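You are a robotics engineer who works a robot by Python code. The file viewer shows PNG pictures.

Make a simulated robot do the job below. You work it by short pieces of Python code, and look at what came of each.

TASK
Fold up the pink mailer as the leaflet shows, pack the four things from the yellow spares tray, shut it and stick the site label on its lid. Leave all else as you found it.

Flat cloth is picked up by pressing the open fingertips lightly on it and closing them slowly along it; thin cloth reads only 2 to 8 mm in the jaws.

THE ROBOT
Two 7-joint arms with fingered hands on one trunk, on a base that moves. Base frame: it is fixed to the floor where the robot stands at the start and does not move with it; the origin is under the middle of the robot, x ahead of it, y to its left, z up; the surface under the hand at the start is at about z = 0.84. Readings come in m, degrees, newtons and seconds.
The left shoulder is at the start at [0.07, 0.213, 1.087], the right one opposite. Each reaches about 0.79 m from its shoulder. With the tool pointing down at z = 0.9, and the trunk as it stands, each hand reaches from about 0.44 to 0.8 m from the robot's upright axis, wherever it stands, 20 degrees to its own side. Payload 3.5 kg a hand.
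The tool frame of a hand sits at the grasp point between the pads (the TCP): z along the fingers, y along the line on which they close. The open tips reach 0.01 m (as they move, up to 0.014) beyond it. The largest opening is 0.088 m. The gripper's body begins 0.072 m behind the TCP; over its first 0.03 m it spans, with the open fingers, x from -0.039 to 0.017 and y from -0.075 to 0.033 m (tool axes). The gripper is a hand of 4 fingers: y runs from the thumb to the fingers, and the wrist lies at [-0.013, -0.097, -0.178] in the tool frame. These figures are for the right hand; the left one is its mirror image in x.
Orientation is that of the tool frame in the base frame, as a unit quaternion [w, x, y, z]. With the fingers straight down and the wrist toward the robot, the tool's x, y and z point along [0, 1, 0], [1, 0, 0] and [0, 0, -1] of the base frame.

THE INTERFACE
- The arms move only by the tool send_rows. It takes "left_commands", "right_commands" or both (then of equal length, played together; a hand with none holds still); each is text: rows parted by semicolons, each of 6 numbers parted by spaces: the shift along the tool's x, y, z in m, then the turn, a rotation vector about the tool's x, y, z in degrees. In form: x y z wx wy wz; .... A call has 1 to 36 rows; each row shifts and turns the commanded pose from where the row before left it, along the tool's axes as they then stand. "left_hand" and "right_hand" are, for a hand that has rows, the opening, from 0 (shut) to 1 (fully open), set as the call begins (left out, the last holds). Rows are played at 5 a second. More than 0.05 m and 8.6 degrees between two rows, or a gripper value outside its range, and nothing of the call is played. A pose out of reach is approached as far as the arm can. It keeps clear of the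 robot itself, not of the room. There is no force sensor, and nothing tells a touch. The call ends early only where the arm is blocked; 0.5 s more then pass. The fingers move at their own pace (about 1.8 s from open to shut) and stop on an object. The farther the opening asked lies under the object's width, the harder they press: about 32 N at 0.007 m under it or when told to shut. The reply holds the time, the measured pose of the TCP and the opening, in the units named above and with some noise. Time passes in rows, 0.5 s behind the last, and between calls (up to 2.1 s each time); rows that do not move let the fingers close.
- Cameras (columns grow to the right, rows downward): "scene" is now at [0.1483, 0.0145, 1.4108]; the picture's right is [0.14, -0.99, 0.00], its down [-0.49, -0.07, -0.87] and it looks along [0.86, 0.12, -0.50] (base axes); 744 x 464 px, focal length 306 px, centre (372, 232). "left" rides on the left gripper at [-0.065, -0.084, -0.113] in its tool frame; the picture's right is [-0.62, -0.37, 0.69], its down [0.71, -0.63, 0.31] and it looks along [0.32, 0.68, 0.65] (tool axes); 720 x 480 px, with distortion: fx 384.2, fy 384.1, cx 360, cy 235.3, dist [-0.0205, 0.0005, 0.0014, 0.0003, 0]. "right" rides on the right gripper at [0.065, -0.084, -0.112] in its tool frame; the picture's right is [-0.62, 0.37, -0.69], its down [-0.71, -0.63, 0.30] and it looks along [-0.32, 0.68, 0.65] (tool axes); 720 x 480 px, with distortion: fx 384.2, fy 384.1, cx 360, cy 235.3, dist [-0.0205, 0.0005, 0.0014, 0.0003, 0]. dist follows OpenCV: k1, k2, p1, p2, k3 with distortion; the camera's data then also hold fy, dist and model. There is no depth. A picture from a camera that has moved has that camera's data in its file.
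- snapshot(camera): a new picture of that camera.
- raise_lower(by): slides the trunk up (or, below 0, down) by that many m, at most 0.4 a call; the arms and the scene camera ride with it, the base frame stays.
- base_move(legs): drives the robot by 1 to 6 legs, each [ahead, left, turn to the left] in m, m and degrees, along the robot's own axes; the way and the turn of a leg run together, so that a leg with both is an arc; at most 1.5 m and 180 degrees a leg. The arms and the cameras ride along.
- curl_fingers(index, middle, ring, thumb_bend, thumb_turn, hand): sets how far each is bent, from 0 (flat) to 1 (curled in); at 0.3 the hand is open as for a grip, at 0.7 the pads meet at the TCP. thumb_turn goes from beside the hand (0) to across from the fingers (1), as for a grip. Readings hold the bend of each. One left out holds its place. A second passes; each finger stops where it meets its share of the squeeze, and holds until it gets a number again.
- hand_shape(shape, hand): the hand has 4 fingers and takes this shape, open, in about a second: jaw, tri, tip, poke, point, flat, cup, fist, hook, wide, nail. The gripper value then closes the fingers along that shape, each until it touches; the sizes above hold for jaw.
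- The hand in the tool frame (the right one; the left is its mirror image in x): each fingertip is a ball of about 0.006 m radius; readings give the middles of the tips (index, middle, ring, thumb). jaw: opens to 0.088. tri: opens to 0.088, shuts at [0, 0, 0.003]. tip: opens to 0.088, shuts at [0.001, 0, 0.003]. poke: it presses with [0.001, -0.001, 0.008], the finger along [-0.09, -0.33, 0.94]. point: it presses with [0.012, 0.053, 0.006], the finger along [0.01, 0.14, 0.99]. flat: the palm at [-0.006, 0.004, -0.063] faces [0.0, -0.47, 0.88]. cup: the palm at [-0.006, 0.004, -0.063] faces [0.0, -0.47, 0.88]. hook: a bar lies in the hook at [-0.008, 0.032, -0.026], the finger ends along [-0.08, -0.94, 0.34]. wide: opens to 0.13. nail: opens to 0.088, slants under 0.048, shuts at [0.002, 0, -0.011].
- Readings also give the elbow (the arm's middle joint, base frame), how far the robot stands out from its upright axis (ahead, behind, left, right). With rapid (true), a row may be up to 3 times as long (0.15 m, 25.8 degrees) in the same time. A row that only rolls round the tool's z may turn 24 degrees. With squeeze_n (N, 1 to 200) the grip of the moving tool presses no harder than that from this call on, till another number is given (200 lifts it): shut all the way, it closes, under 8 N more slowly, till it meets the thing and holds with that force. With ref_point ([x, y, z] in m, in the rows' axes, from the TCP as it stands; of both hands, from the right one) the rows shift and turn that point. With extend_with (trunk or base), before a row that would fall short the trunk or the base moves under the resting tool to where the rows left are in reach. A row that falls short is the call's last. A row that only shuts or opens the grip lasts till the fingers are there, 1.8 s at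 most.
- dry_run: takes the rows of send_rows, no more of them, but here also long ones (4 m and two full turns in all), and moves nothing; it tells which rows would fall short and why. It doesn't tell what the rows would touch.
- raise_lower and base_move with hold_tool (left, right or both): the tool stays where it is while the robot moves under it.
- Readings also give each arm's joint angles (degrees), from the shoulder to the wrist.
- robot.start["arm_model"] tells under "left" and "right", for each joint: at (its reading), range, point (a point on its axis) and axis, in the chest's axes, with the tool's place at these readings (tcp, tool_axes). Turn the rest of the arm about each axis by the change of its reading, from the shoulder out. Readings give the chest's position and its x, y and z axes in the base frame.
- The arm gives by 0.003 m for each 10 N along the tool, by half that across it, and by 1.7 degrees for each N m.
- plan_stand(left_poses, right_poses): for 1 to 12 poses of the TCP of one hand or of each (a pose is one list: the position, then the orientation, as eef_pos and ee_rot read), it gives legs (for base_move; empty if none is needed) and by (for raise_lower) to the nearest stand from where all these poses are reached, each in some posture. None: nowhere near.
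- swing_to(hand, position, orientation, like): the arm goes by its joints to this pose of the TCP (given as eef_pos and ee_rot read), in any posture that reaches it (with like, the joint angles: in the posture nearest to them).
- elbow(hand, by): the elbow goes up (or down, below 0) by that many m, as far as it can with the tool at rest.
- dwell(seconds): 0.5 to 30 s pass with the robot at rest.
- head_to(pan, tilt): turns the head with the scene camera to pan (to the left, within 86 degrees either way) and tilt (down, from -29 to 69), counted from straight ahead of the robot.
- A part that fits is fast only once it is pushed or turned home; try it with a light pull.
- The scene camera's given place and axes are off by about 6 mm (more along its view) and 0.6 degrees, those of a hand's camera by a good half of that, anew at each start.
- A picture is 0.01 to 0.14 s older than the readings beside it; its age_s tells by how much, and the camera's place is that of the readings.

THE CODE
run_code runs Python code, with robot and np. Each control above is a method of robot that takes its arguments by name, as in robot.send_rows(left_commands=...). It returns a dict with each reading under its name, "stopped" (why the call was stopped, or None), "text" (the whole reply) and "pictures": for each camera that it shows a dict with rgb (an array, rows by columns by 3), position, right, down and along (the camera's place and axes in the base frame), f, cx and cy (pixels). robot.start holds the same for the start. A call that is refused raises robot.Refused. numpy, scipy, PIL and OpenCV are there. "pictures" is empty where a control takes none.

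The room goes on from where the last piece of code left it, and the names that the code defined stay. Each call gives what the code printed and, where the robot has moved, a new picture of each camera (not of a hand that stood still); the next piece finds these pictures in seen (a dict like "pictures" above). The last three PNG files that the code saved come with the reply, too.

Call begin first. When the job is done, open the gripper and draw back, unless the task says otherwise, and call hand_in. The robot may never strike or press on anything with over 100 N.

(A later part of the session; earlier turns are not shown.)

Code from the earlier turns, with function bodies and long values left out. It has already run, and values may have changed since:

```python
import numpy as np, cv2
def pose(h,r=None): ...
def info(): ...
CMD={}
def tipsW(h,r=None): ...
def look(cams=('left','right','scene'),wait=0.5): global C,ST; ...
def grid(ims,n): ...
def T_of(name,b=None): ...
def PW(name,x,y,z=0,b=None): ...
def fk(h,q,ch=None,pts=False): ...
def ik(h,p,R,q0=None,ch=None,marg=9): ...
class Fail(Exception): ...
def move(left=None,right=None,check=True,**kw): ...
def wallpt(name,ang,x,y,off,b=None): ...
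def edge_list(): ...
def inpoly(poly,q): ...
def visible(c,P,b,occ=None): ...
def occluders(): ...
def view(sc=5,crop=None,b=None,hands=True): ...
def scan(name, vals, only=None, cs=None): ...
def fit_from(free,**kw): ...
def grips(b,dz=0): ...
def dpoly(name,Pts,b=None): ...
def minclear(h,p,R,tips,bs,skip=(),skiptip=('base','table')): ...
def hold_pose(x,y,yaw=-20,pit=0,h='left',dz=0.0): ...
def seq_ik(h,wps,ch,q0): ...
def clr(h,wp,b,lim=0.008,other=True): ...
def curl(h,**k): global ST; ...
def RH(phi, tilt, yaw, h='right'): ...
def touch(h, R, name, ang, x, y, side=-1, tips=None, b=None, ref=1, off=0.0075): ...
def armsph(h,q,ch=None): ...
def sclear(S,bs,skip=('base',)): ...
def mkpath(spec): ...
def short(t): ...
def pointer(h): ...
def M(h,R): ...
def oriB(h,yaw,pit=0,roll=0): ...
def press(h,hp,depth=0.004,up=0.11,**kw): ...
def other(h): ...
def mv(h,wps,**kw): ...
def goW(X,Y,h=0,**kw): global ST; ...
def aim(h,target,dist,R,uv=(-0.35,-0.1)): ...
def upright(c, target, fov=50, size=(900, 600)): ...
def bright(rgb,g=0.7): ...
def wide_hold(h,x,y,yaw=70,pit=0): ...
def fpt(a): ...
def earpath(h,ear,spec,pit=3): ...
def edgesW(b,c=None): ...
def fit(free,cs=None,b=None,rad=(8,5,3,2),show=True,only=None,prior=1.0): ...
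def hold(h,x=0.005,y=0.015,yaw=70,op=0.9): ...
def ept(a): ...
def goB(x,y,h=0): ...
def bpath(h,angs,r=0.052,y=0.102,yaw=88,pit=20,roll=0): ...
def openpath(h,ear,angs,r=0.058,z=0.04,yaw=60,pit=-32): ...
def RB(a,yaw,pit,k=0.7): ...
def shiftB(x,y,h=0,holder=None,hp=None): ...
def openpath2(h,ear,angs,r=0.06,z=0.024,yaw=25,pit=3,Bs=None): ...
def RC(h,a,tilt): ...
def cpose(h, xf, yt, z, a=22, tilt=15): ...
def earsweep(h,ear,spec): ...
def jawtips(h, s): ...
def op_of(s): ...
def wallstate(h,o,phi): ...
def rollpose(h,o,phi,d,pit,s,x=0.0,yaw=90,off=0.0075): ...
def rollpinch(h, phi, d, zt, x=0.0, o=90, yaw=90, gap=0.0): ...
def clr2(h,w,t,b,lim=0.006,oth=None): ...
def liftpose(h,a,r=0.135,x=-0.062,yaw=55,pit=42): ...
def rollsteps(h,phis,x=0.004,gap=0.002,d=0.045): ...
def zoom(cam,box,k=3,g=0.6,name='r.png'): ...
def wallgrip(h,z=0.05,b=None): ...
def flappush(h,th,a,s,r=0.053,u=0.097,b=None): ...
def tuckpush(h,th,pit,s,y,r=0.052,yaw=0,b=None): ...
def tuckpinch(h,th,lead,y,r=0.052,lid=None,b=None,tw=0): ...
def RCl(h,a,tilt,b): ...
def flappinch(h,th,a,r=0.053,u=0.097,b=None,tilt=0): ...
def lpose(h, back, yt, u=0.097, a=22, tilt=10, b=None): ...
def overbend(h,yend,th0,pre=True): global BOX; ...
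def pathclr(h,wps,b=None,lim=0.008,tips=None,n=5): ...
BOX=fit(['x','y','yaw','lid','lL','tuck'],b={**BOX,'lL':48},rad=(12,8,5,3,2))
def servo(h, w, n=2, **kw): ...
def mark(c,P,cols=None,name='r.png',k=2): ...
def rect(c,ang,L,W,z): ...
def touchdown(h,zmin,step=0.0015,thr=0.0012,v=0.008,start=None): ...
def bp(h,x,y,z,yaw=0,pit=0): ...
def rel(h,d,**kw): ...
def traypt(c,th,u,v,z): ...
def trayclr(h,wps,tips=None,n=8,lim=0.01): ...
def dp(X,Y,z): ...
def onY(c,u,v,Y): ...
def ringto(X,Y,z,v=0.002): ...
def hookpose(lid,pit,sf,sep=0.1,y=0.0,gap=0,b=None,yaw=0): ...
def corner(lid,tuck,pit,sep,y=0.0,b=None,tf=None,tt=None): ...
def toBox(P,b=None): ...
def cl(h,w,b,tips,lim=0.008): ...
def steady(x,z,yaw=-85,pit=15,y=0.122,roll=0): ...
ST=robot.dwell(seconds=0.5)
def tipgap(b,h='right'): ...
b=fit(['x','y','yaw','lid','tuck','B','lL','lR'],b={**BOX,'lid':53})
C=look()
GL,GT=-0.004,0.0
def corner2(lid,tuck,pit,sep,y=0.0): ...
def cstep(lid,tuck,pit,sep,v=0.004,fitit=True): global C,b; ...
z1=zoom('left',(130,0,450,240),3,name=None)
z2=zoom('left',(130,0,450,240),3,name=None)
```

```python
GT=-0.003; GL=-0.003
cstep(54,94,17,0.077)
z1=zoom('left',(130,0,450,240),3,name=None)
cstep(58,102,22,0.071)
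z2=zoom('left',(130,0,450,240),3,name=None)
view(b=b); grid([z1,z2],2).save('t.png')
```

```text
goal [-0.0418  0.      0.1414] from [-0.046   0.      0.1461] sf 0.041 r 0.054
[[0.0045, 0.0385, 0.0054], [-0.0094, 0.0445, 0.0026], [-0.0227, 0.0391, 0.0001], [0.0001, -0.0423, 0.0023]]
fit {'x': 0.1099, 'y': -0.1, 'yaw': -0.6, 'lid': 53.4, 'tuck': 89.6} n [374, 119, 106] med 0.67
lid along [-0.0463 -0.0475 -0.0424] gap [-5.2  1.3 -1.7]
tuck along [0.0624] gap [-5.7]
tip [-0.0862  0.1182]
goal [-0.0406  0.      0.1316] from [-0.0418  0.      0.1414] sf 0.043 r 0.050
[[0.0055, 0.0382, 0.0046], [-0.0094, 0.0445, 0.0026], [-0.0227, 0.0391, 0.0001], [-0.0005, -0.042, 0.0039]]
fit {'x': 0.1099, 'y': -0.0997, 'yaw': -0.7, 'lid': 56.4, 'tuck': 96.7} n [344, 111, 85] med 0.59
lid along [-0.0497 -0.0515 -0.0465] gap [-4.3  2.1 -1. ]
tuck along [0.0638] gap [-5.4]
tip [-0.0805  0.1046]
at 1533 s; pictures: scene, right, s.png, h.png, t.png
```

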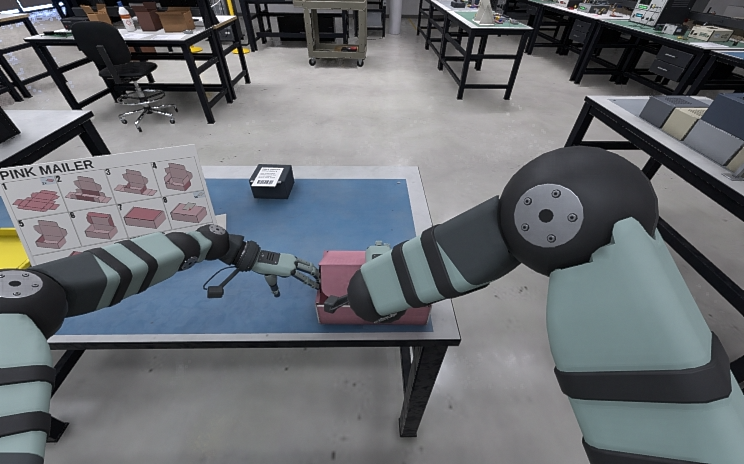

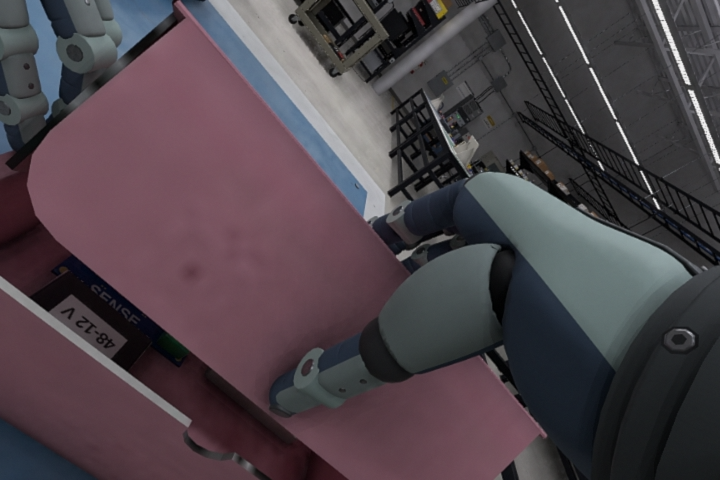

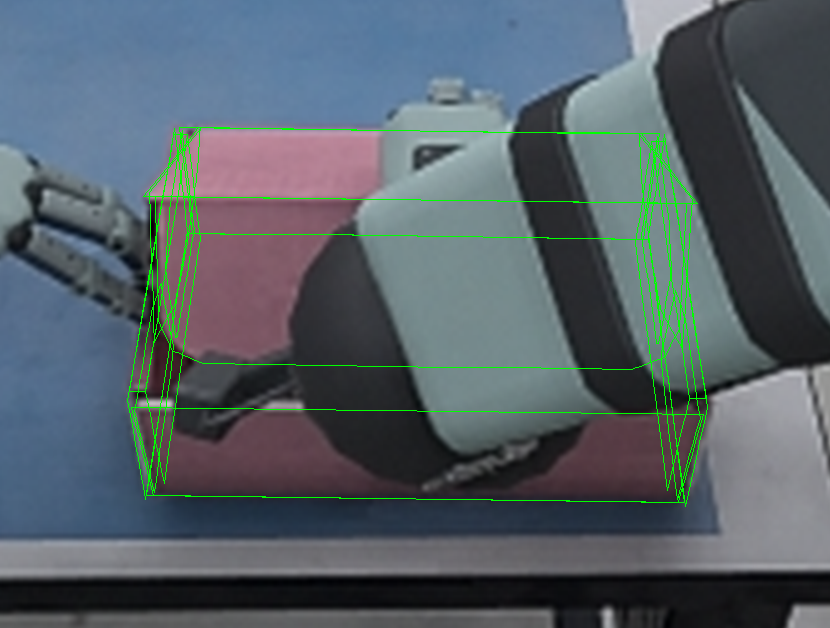

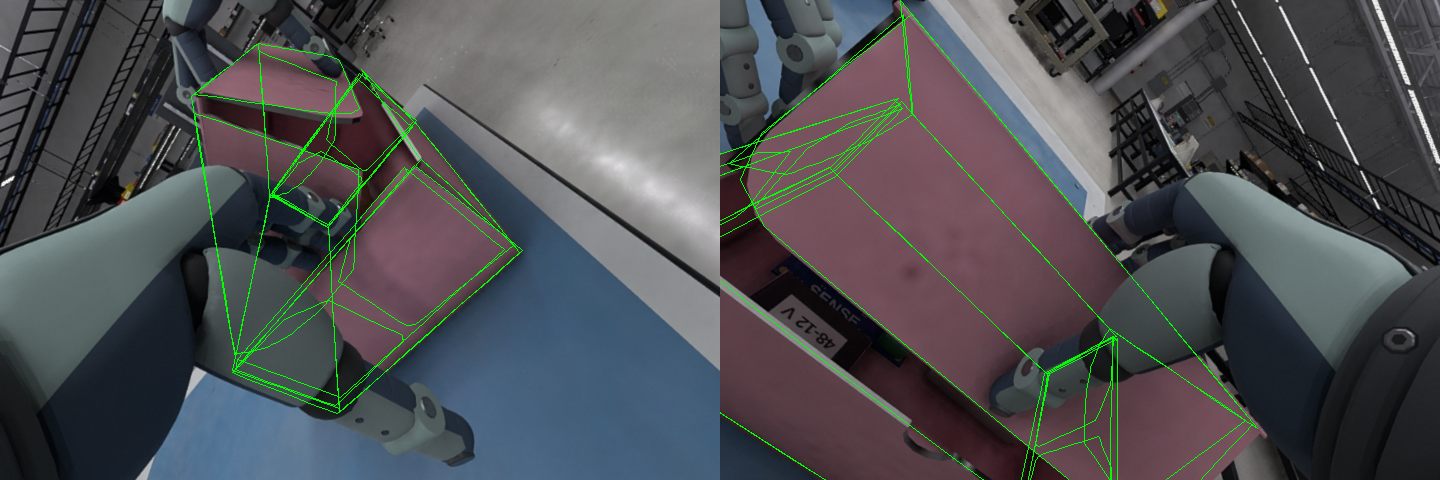

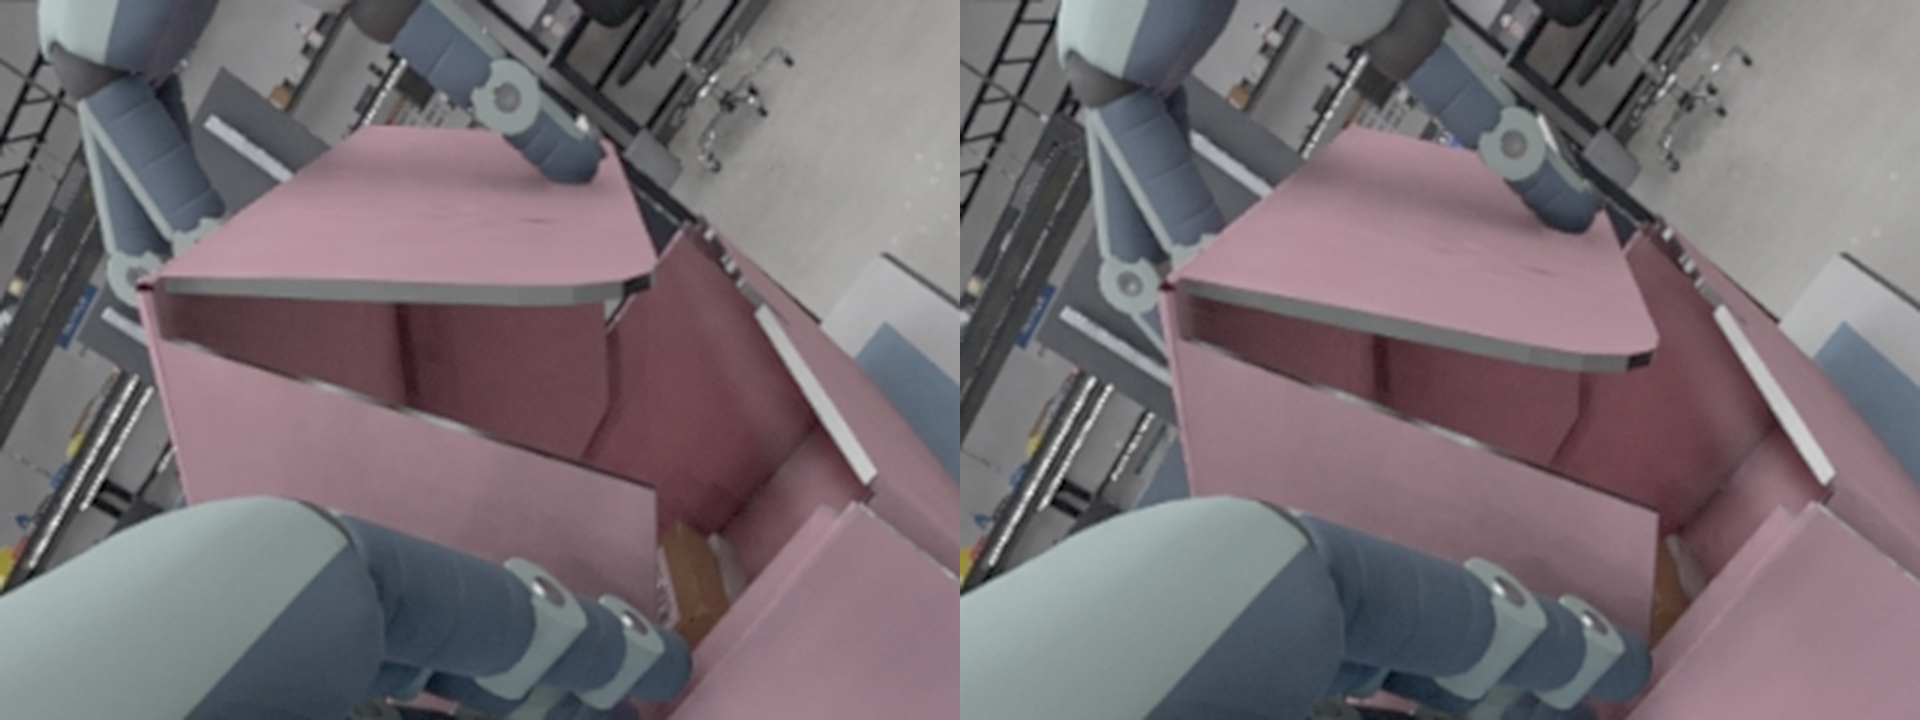

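```python
GL,GT=-0.0043,-0.0054
def corner3(lid,tuck,pit,y=0.0):
    T=np.array(ST['right_fingertips'])
    (p,R),bb,sf,r=corner(lid,tuck,pit,0,y,tf=T[0],tt=T[3])
    nl=-T_of('lid',bb)[1][:,2]; nt=-T_of('tuck',bb)[1][:,2]; ey=T_of('lid',bb)[1][:,1]
    p=p+np.linalg.solve(np.array([nl,nt,ey]),[GL,GT,0]); return (p,R),bb,sf,r
def cstep3(lid,tuck,pit,v=0.003):
    global b,C
    w,bb,sf,r=corner3(lid,tuck,pit); print('goal',toBox(w[0]).round(4),'from',toBox(CMD['right'][0]).round(4),'sf %.3f r %.3f'%(sf,r))
    move(right=[w],v=v,w=1.2,hold=1,quiet=True); print(ST['right_fingertips'])
    C=look(); b=fit(['x','y','yaw','lid','tuck'],b=bb); tipgap(b); print('tip',toBox(PW('tuck',0.3845,0,0,b),b).round(4)[[0,2]],'thumb',toBox(tipsW('right')[3]).round(4))
for a in [(56.4,96.7,22),(58,103,19),(62,104,16),(66,103,13),(70,102,10),(75,99,5),(79,97,2)]:
    w,bb,sf,r=corner3(*a); print(a,toBox(w[0]).round(4),'sf %.3f r %.3f'%(sf,r),'tip',toBox(PW('tuck',0.3845,0,0,bb)).round(4)[[0,2]],'thumb',toBox(w[0]+w[1]@np.array(ST['right_fingertips'][3])).round(4)[[0,2]],cl('right',w,bb,None,0.004))
cstep3(58,103,19)
view(b=b); zoom('left',(130,0,450,240),4,name='t.png')
```

```text
(56.4, 96.7, 22) [-0.0413  0.      0.1325] sf 0.043 r 0.059 tip [-0.0805  0.1046] thumb [-0.0788  0.1132] {'f0/lid': -4, 'f1/lid': 3, 'f2/lid': -1, 'thumb/tuck': -5}
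(58, 103, 19) [-0.0339 -0.      0.1256] sf 0.054 r 0.056 tip [-0.0739  0.0968] thumb [-0.0724  0.1082] {'f0/lid': -4, 'f1/lid': 2, 'f2/lid': 0, 'thumb/tuck': -5}
(62, 104, 16) [-0.032   0.      0.1186] sf 0.060 r 0.049 tip [-0.0736  0.0856] thumb [-0.0713  0.1033] {'f0/lid': -4, 'f1/lid': 2, 'f2/lid': 0, 'thumb/tuck': -5}
(66, 103, 13) [-0.0319  0.      0.1136] sf 0.064 r 0.042 tip [-0.075   0.0751] thumb [-0.0719  0.1003] {'f0/lid': -4, 'f1/lid': 2, 'f2/lid': 0, 'thumb/tuck': -5}
(70, 102, 10) [-0.0318  0.      0.1092] sf 0.068 r 0.033 tip [-0.0757  0.0644] thumb [-0.0725  0.098 ] {'f0/lid': -4, 'f1/lid': 1, 'f2/lid': 1, 'thumb/lid': 3, 'thumb/tuck': -5}
(75, 99, 5) [-0.0324  0.      0.1053] sf 0.070 r 0.021 tip [-0.0777  0.0512] thumb [-0.0739  0.0977] {'f0/lid': -4, 'f1/lid': 0, 'f2/lid': 1, 'thumb/lid': -1, 'thumb/tuck': -5}
(79, 97, 2) [-0.033   0.      0.1018] sf 0.071 r 0.011 tip [-0.078   0.0404] thumb [-0.0748  0.0964] {'f0/lid': -4, 'f1/lid': 0, 'f2/lid': 1, 'thumb/lid': -2, 'thumb/tuck': -5}
goal [-0.0339 -0.      0.1256] from [-0.0406  0.      0.1316] sf 0.054 r 0.056
[[0.0044, 0.0395, 0.0049], [-0.0094, 0.0445, 0.0026], [-0.0227, 0.0391, 0.0001], [-0.0005, -0.042, 0.0039]]
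fit {'x': 0.1102, 'y': -0.0996, 'yaw': -0.7, 'lid': 57.1, 'tuck': 104.5} n [345, 106, 92] med 0.68
lid along [-0.06   -0.0611 -0.056 ] gap [-5.5  0.  -2.8]
tuck along [0.0639] gap [-2.5]
tip [-0.0719  0.0986] thumb [-0.0729 -0.0004  0.1084]
at 1535 s; pictures: scene, right, s.png, h.png, t.png
```

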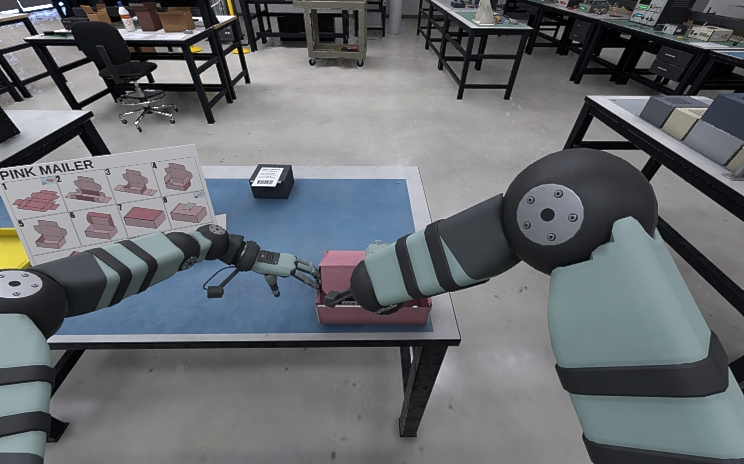

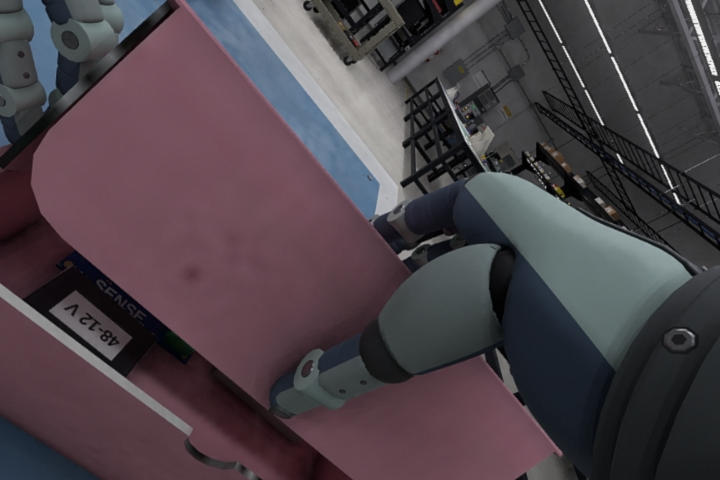

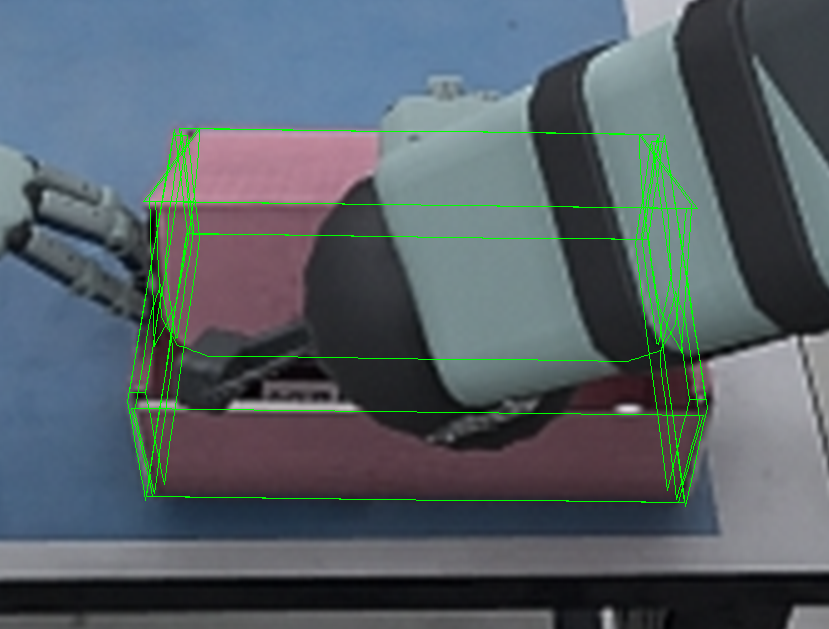

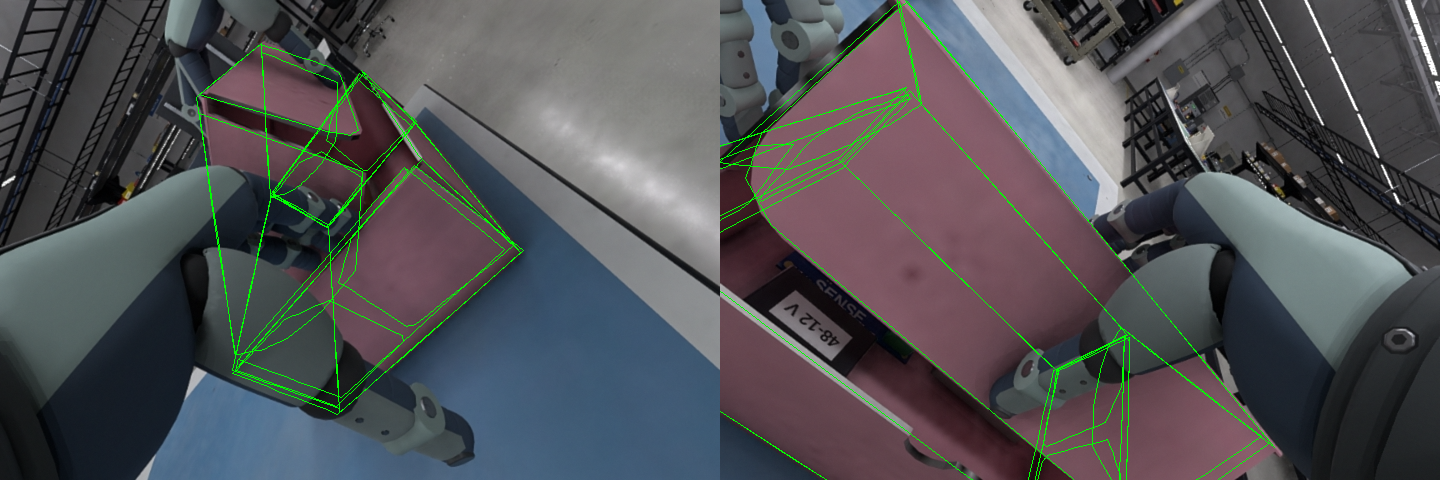

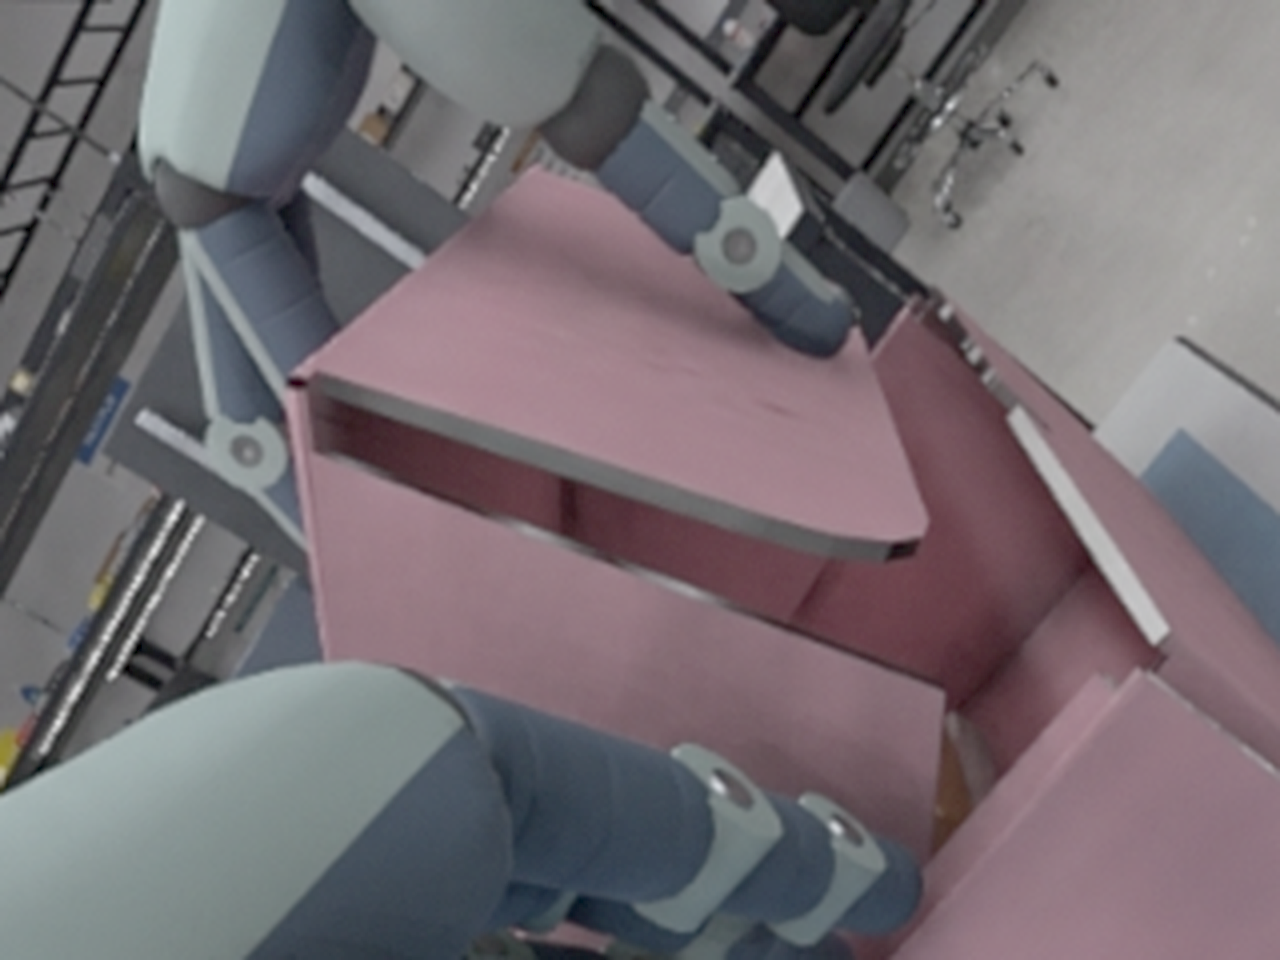

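```python
GL,GT=-0.005,-0.0035
cstep3(62,103,17)
z1=zoom('left',(170,20,450,220),3,name=None)
cstep3(68,102,13)
z2=zoom('left',(170,20,450,220),3,name=None)
view(b=b); grid([z1,z2],2).save('t.png')
```

```text
goal [-0.0356  0.      0.1184] from [-0.0339 -0.      0.1256] sf 0.060 r 0.051
[[0.0047, 0.0407, 0.005], [-0.0094, 0.0445, 0.0026], [-0.0227, 0.0391, 0.0001], [-0.0013, -0.0423, 0.0039]]
fit {'x': 0.109, 'y': -0.0989, 'yaw': -0.5, 'lid': 59.9, 'tuck': 103.3} n [335, 117, 112] med 0.74
lid along [-0.0665 -0.0666 -0.0612] gap [-3.7 -0.9 -3.4]
tuck along [0.0598] gap [-3.8]
tip [-0.0741  0.0917] thumb [-0.0739 -0.0016  0.1049]
goal [-0.0349  0.      0.108 ] from [-0.0356  0.      0.1184] sf 0.069 r 0.041
[[0.005, 0.0423, 0.0042], [-0.0087, 0.043, 0.0023], [-0.0227, 0.0391, 0.0001], [-0.0003, -0.0432, 0.0034]]
fit {'x': 0.111, 'y': -0.098, 'yaw': -0.3, 'lid': 66.5, 'tuck': 99.6} n [294, 147, 194] med 0.62
lid along [-0.0724 -0.0717 -0.0671] gap [-5.6 -3.7 -4.4]
tuck along [0.0512] gap [-4.2]
tip [-0.0792  0.0748] thumb [-0.075  -0.      0.0961]
at 1539 s; pictures: scene, right, s.png, h.png, t.png
```

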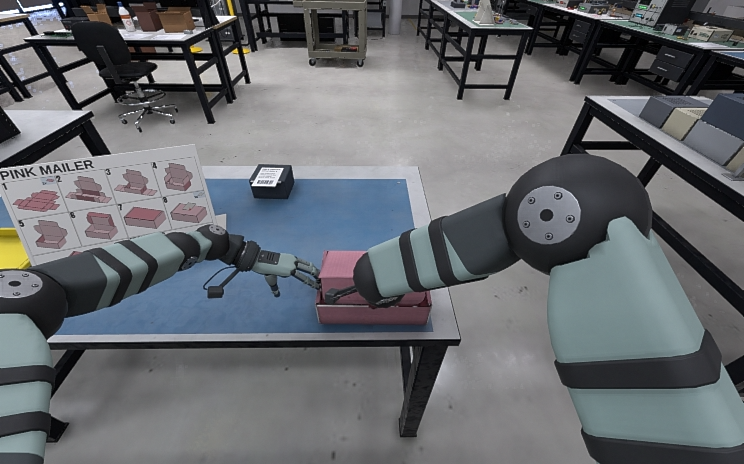

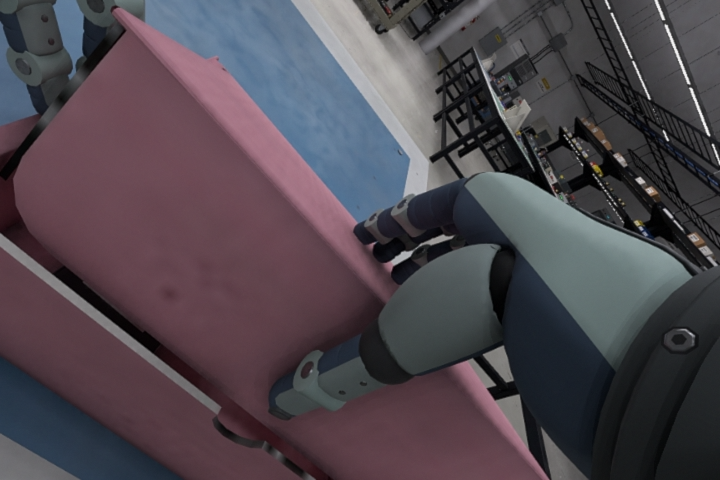

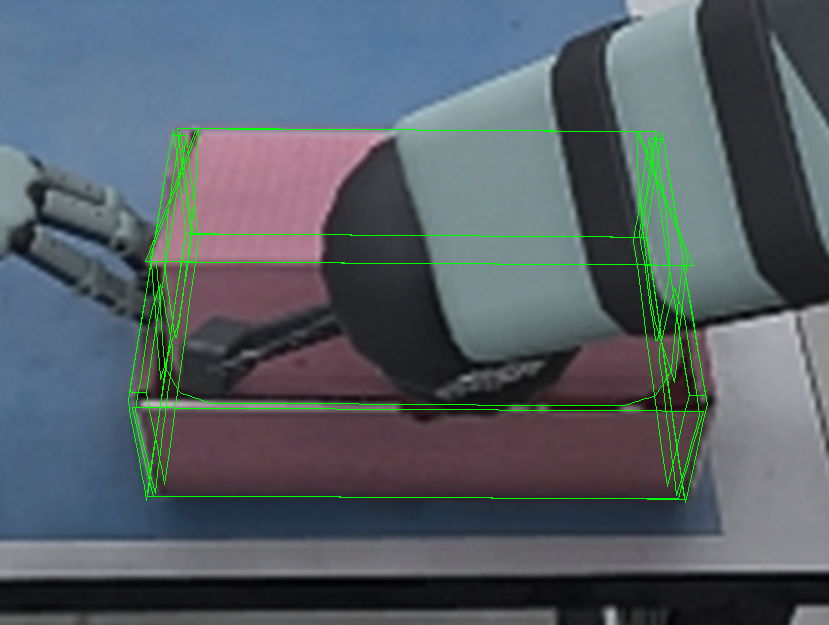

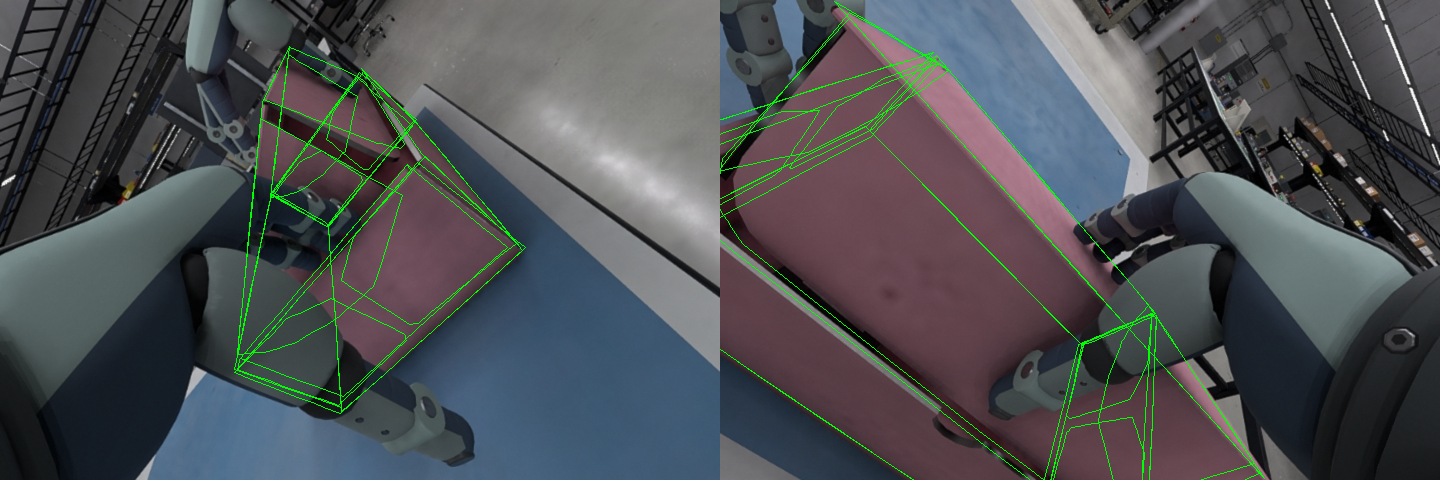

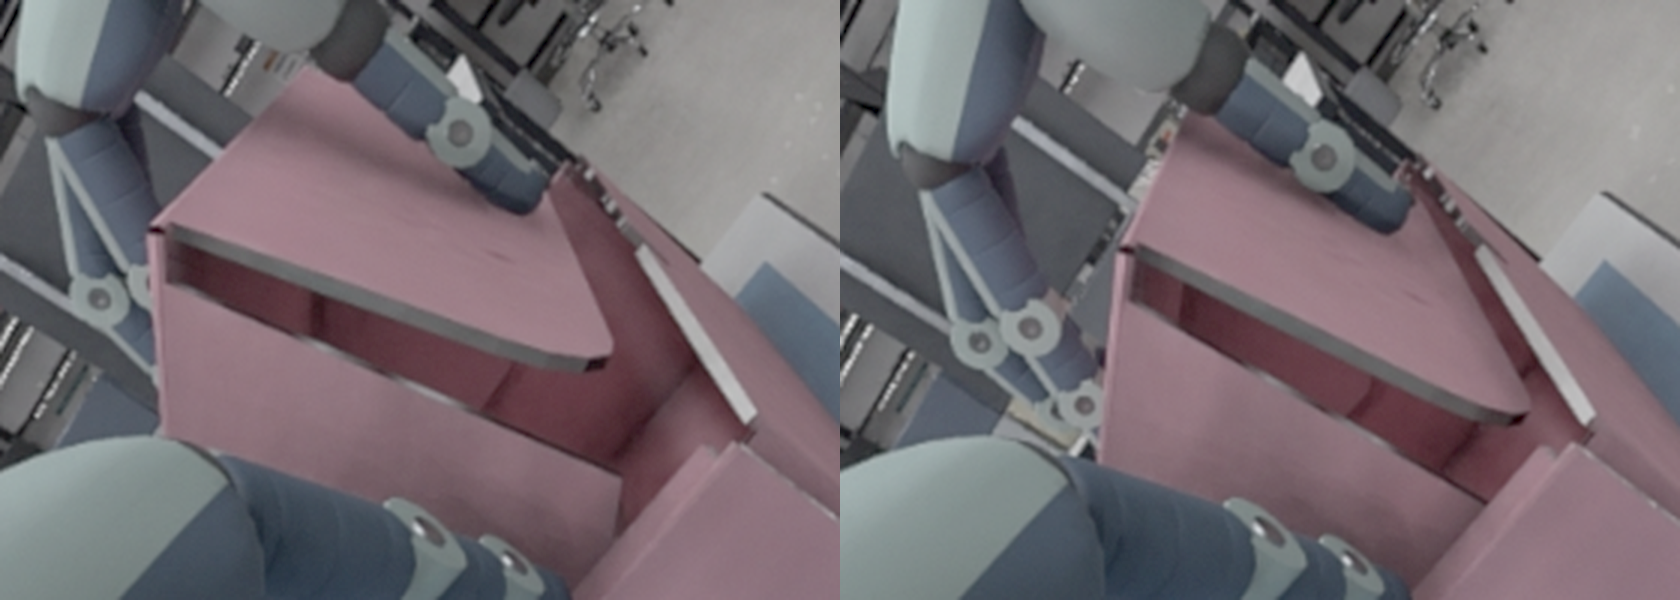

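```python
GL,GT=-0.0055,-0.0045
cstep3(73,101.5,10)
z1=zoom('left',(200,40,480,240),3,name=None)
cstep3(79,98,5)
z2=zoom('left',(200,40,480,240),3,name=None)
view(b=b); grid([z1,z2],2).save('t.png')
```

```text
goal [-0.0326 -0.      0.1012] from [-0.0349  0.      0.108 ] sf 0.074 r 0.032
[[0.005, 0.0423, 0.0042], [-0.0087, 0.043, 0.0023], [-0.0227, 0.0391, 0.0001], [0.0006, -0.0441, 0.0023]]
fit {'x': 0.1098, 'y': -0.0983, 'yaw': 0.2, 'lid': 69.9, 'tuck': 102.9} n [229, 164, 201] med 0.93
lid along [-0.0781 -0.0775 -0.0728] gap [-6.5 -4.6 -4.9]
tuck along [0.0442] gap [-2.7]
tip [-0.0747  0.0644] thumb [-0.0745 -0.0014  0.0931]
goal [-0.0329 -0.      0.0968] from [-0.0326 -0.      0.1012] sf 0.077 r 0.016
right at [ 0.078  -0.1006  0.947 ] err mm [ 1.4 -1.   5.7] deg [-0.2 -1.9 -0. ] open 0.0738
[[0.0053, 0.0408, 0.0039], [-0.0089, 0.0444, 0.0027], [-0.0234, 0.0383, -0.001], [-0.0003, -0.0376, 0.004]]
fit {'x': 0.1117, 'y': -0.0968, 'yaw': -0.4, 'lid': 74.8, 'tuck': 90.5} n [231, 134, 246] med 0.67
lid along [-0.0778 -0.0806 -0.0735] gap [-3.9 -1.3 -0.4]
tuck along [0.0274] gap [-18.7]
tip [-0.0882  0.054 ] thumb [-0.0625 -0.0011  0.0941]
at 1543 s; pictures: scene, right, s.png, h.png, t.png
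```

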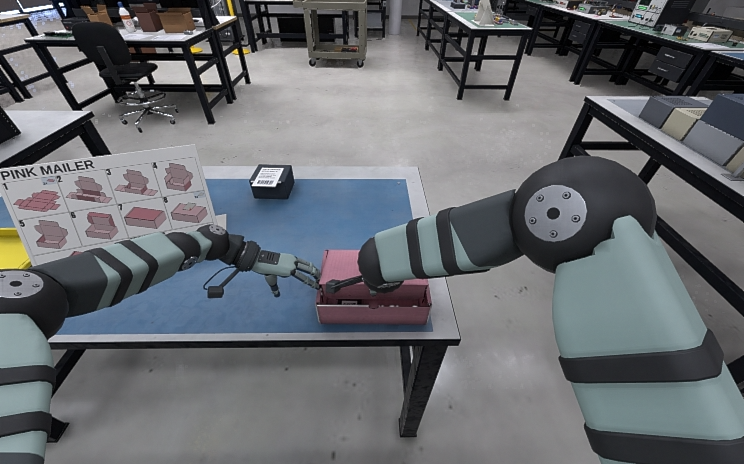

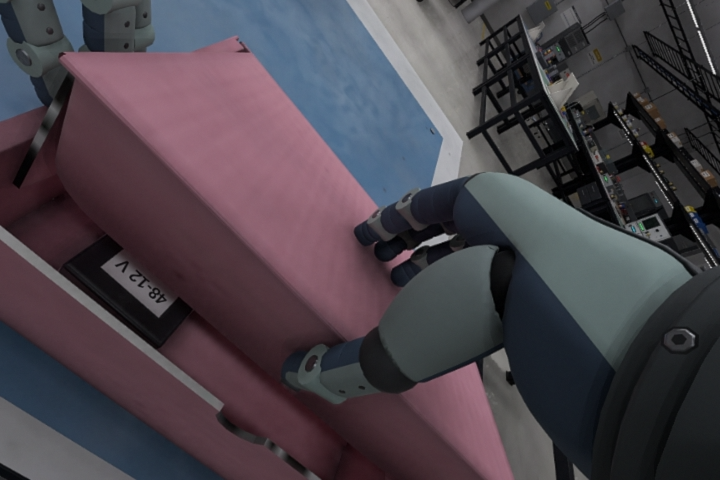

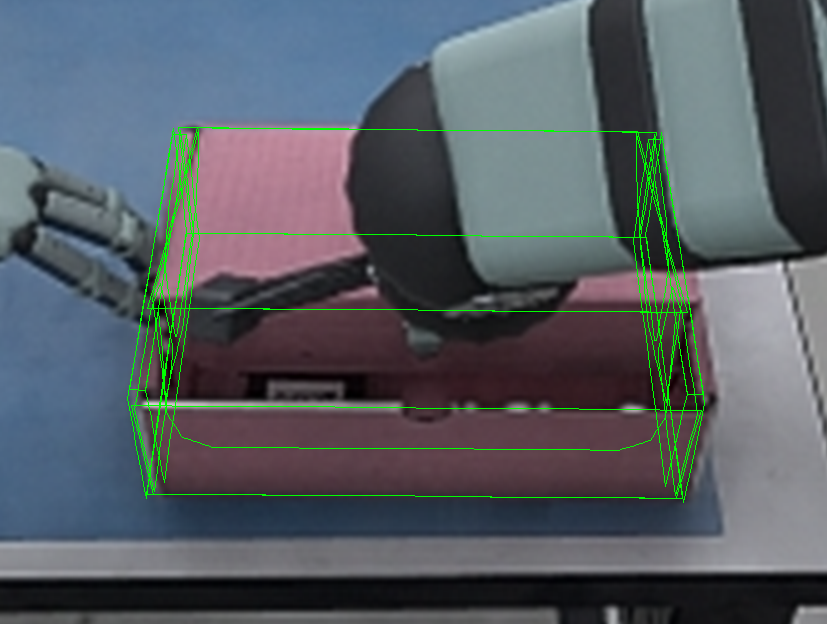

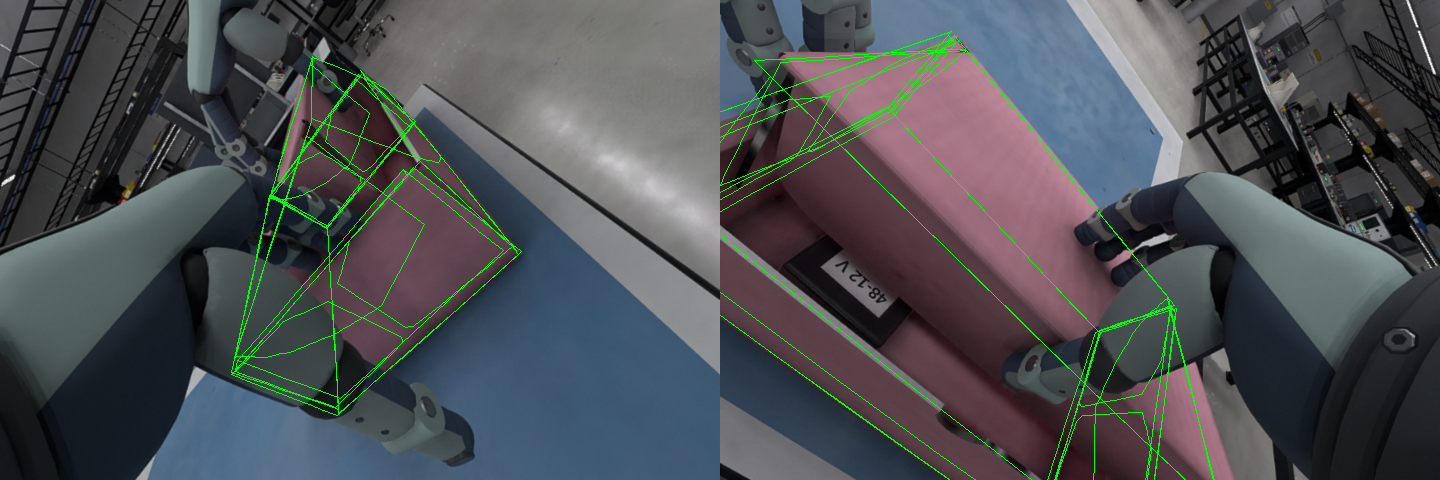

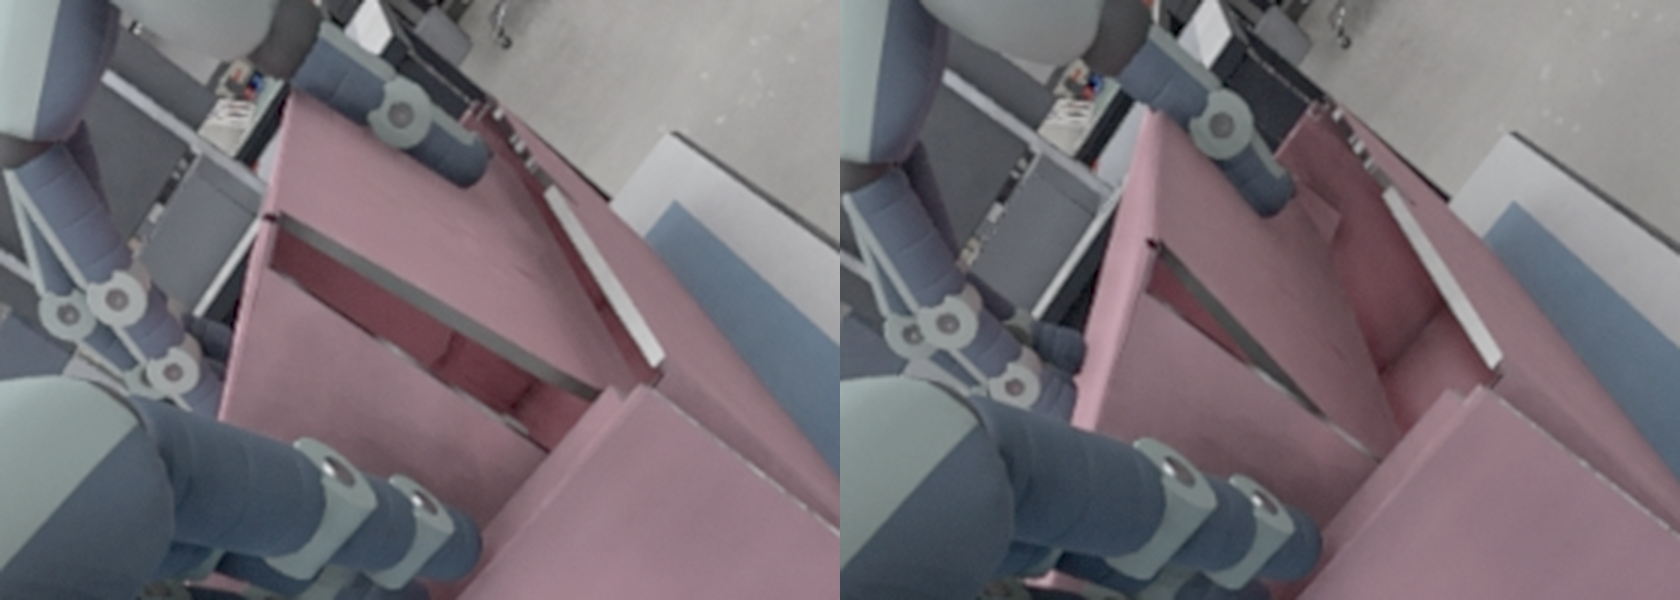

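```python
b0={**BOX,'lid':75,'tuck':120}
b=fit(['x','y','yaw','lid','tuck','B'],b=b0); tipgap(b)
b=fit(['x','y','yaw','lid','tuck','B','lL','lR'],b=b,rad=(3,2))
print([toBox(t,b).round(4) for t in tipsW('left')], (pose('left')[0]-CMD['left'][0]).round(4))
view(b=b)
grid([zoom('right',(0,0,260,260),4,name=None),zoom('left',(220,40,480,300),4,name=None)],2).save('t.png')
```

```text
fit {'x': 0.1112, 'y': -0.0983, 'yaw': -0.5, 'lid': 73.7, 'tuck': 117.0, 'B': 86.4} n [269, 202, 258] med 0.74
lid along [-0.076  -0.0787 -0.0716] gap [-8.3 -5.6 -5. ]
tuck along [0.0362] gap [-1.6]
fit {'x': 0.1112, 'y': -0.0983, 'yaw': -0.6, 'lid': 73.4, 'tuck': 117.2, 'B': 86.7, 'lL': 90.4, 'lR': 91.3} n [277, 201, 257] med 0.63
[array([-0.0411,  0.1219,  0.0821]), array([-0.0281,  0.121 ,  0.0811]), array([-0.0137,  0.1209,  0.0846]), array([-0.0399,  0.2173,  0.0509])] [ 0.0004 -0.0007  0.001 ]
at 1543 s; pictures: s.png, h.png
```

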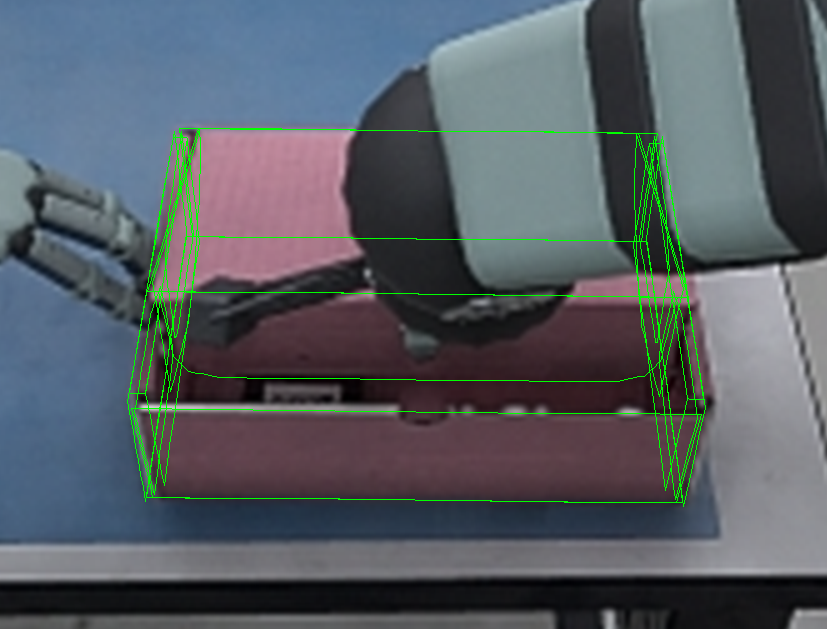

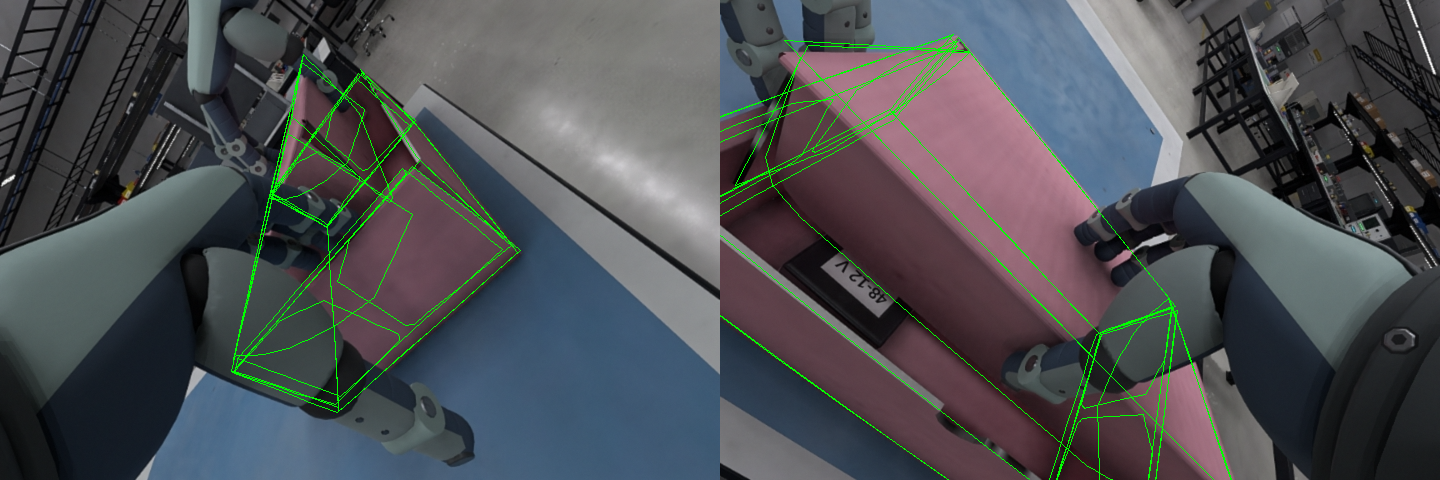

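```python
zoom('right',(0,0,300,260),4,name='t.png'); zoom('left',(220,40,480,300),4,name='u.png'); zoom('scene',(295,235,450,335),8,g=0.8,name='v.png')
```

```text
at 1543 s; pictures: t.png, u.png, v.png
```

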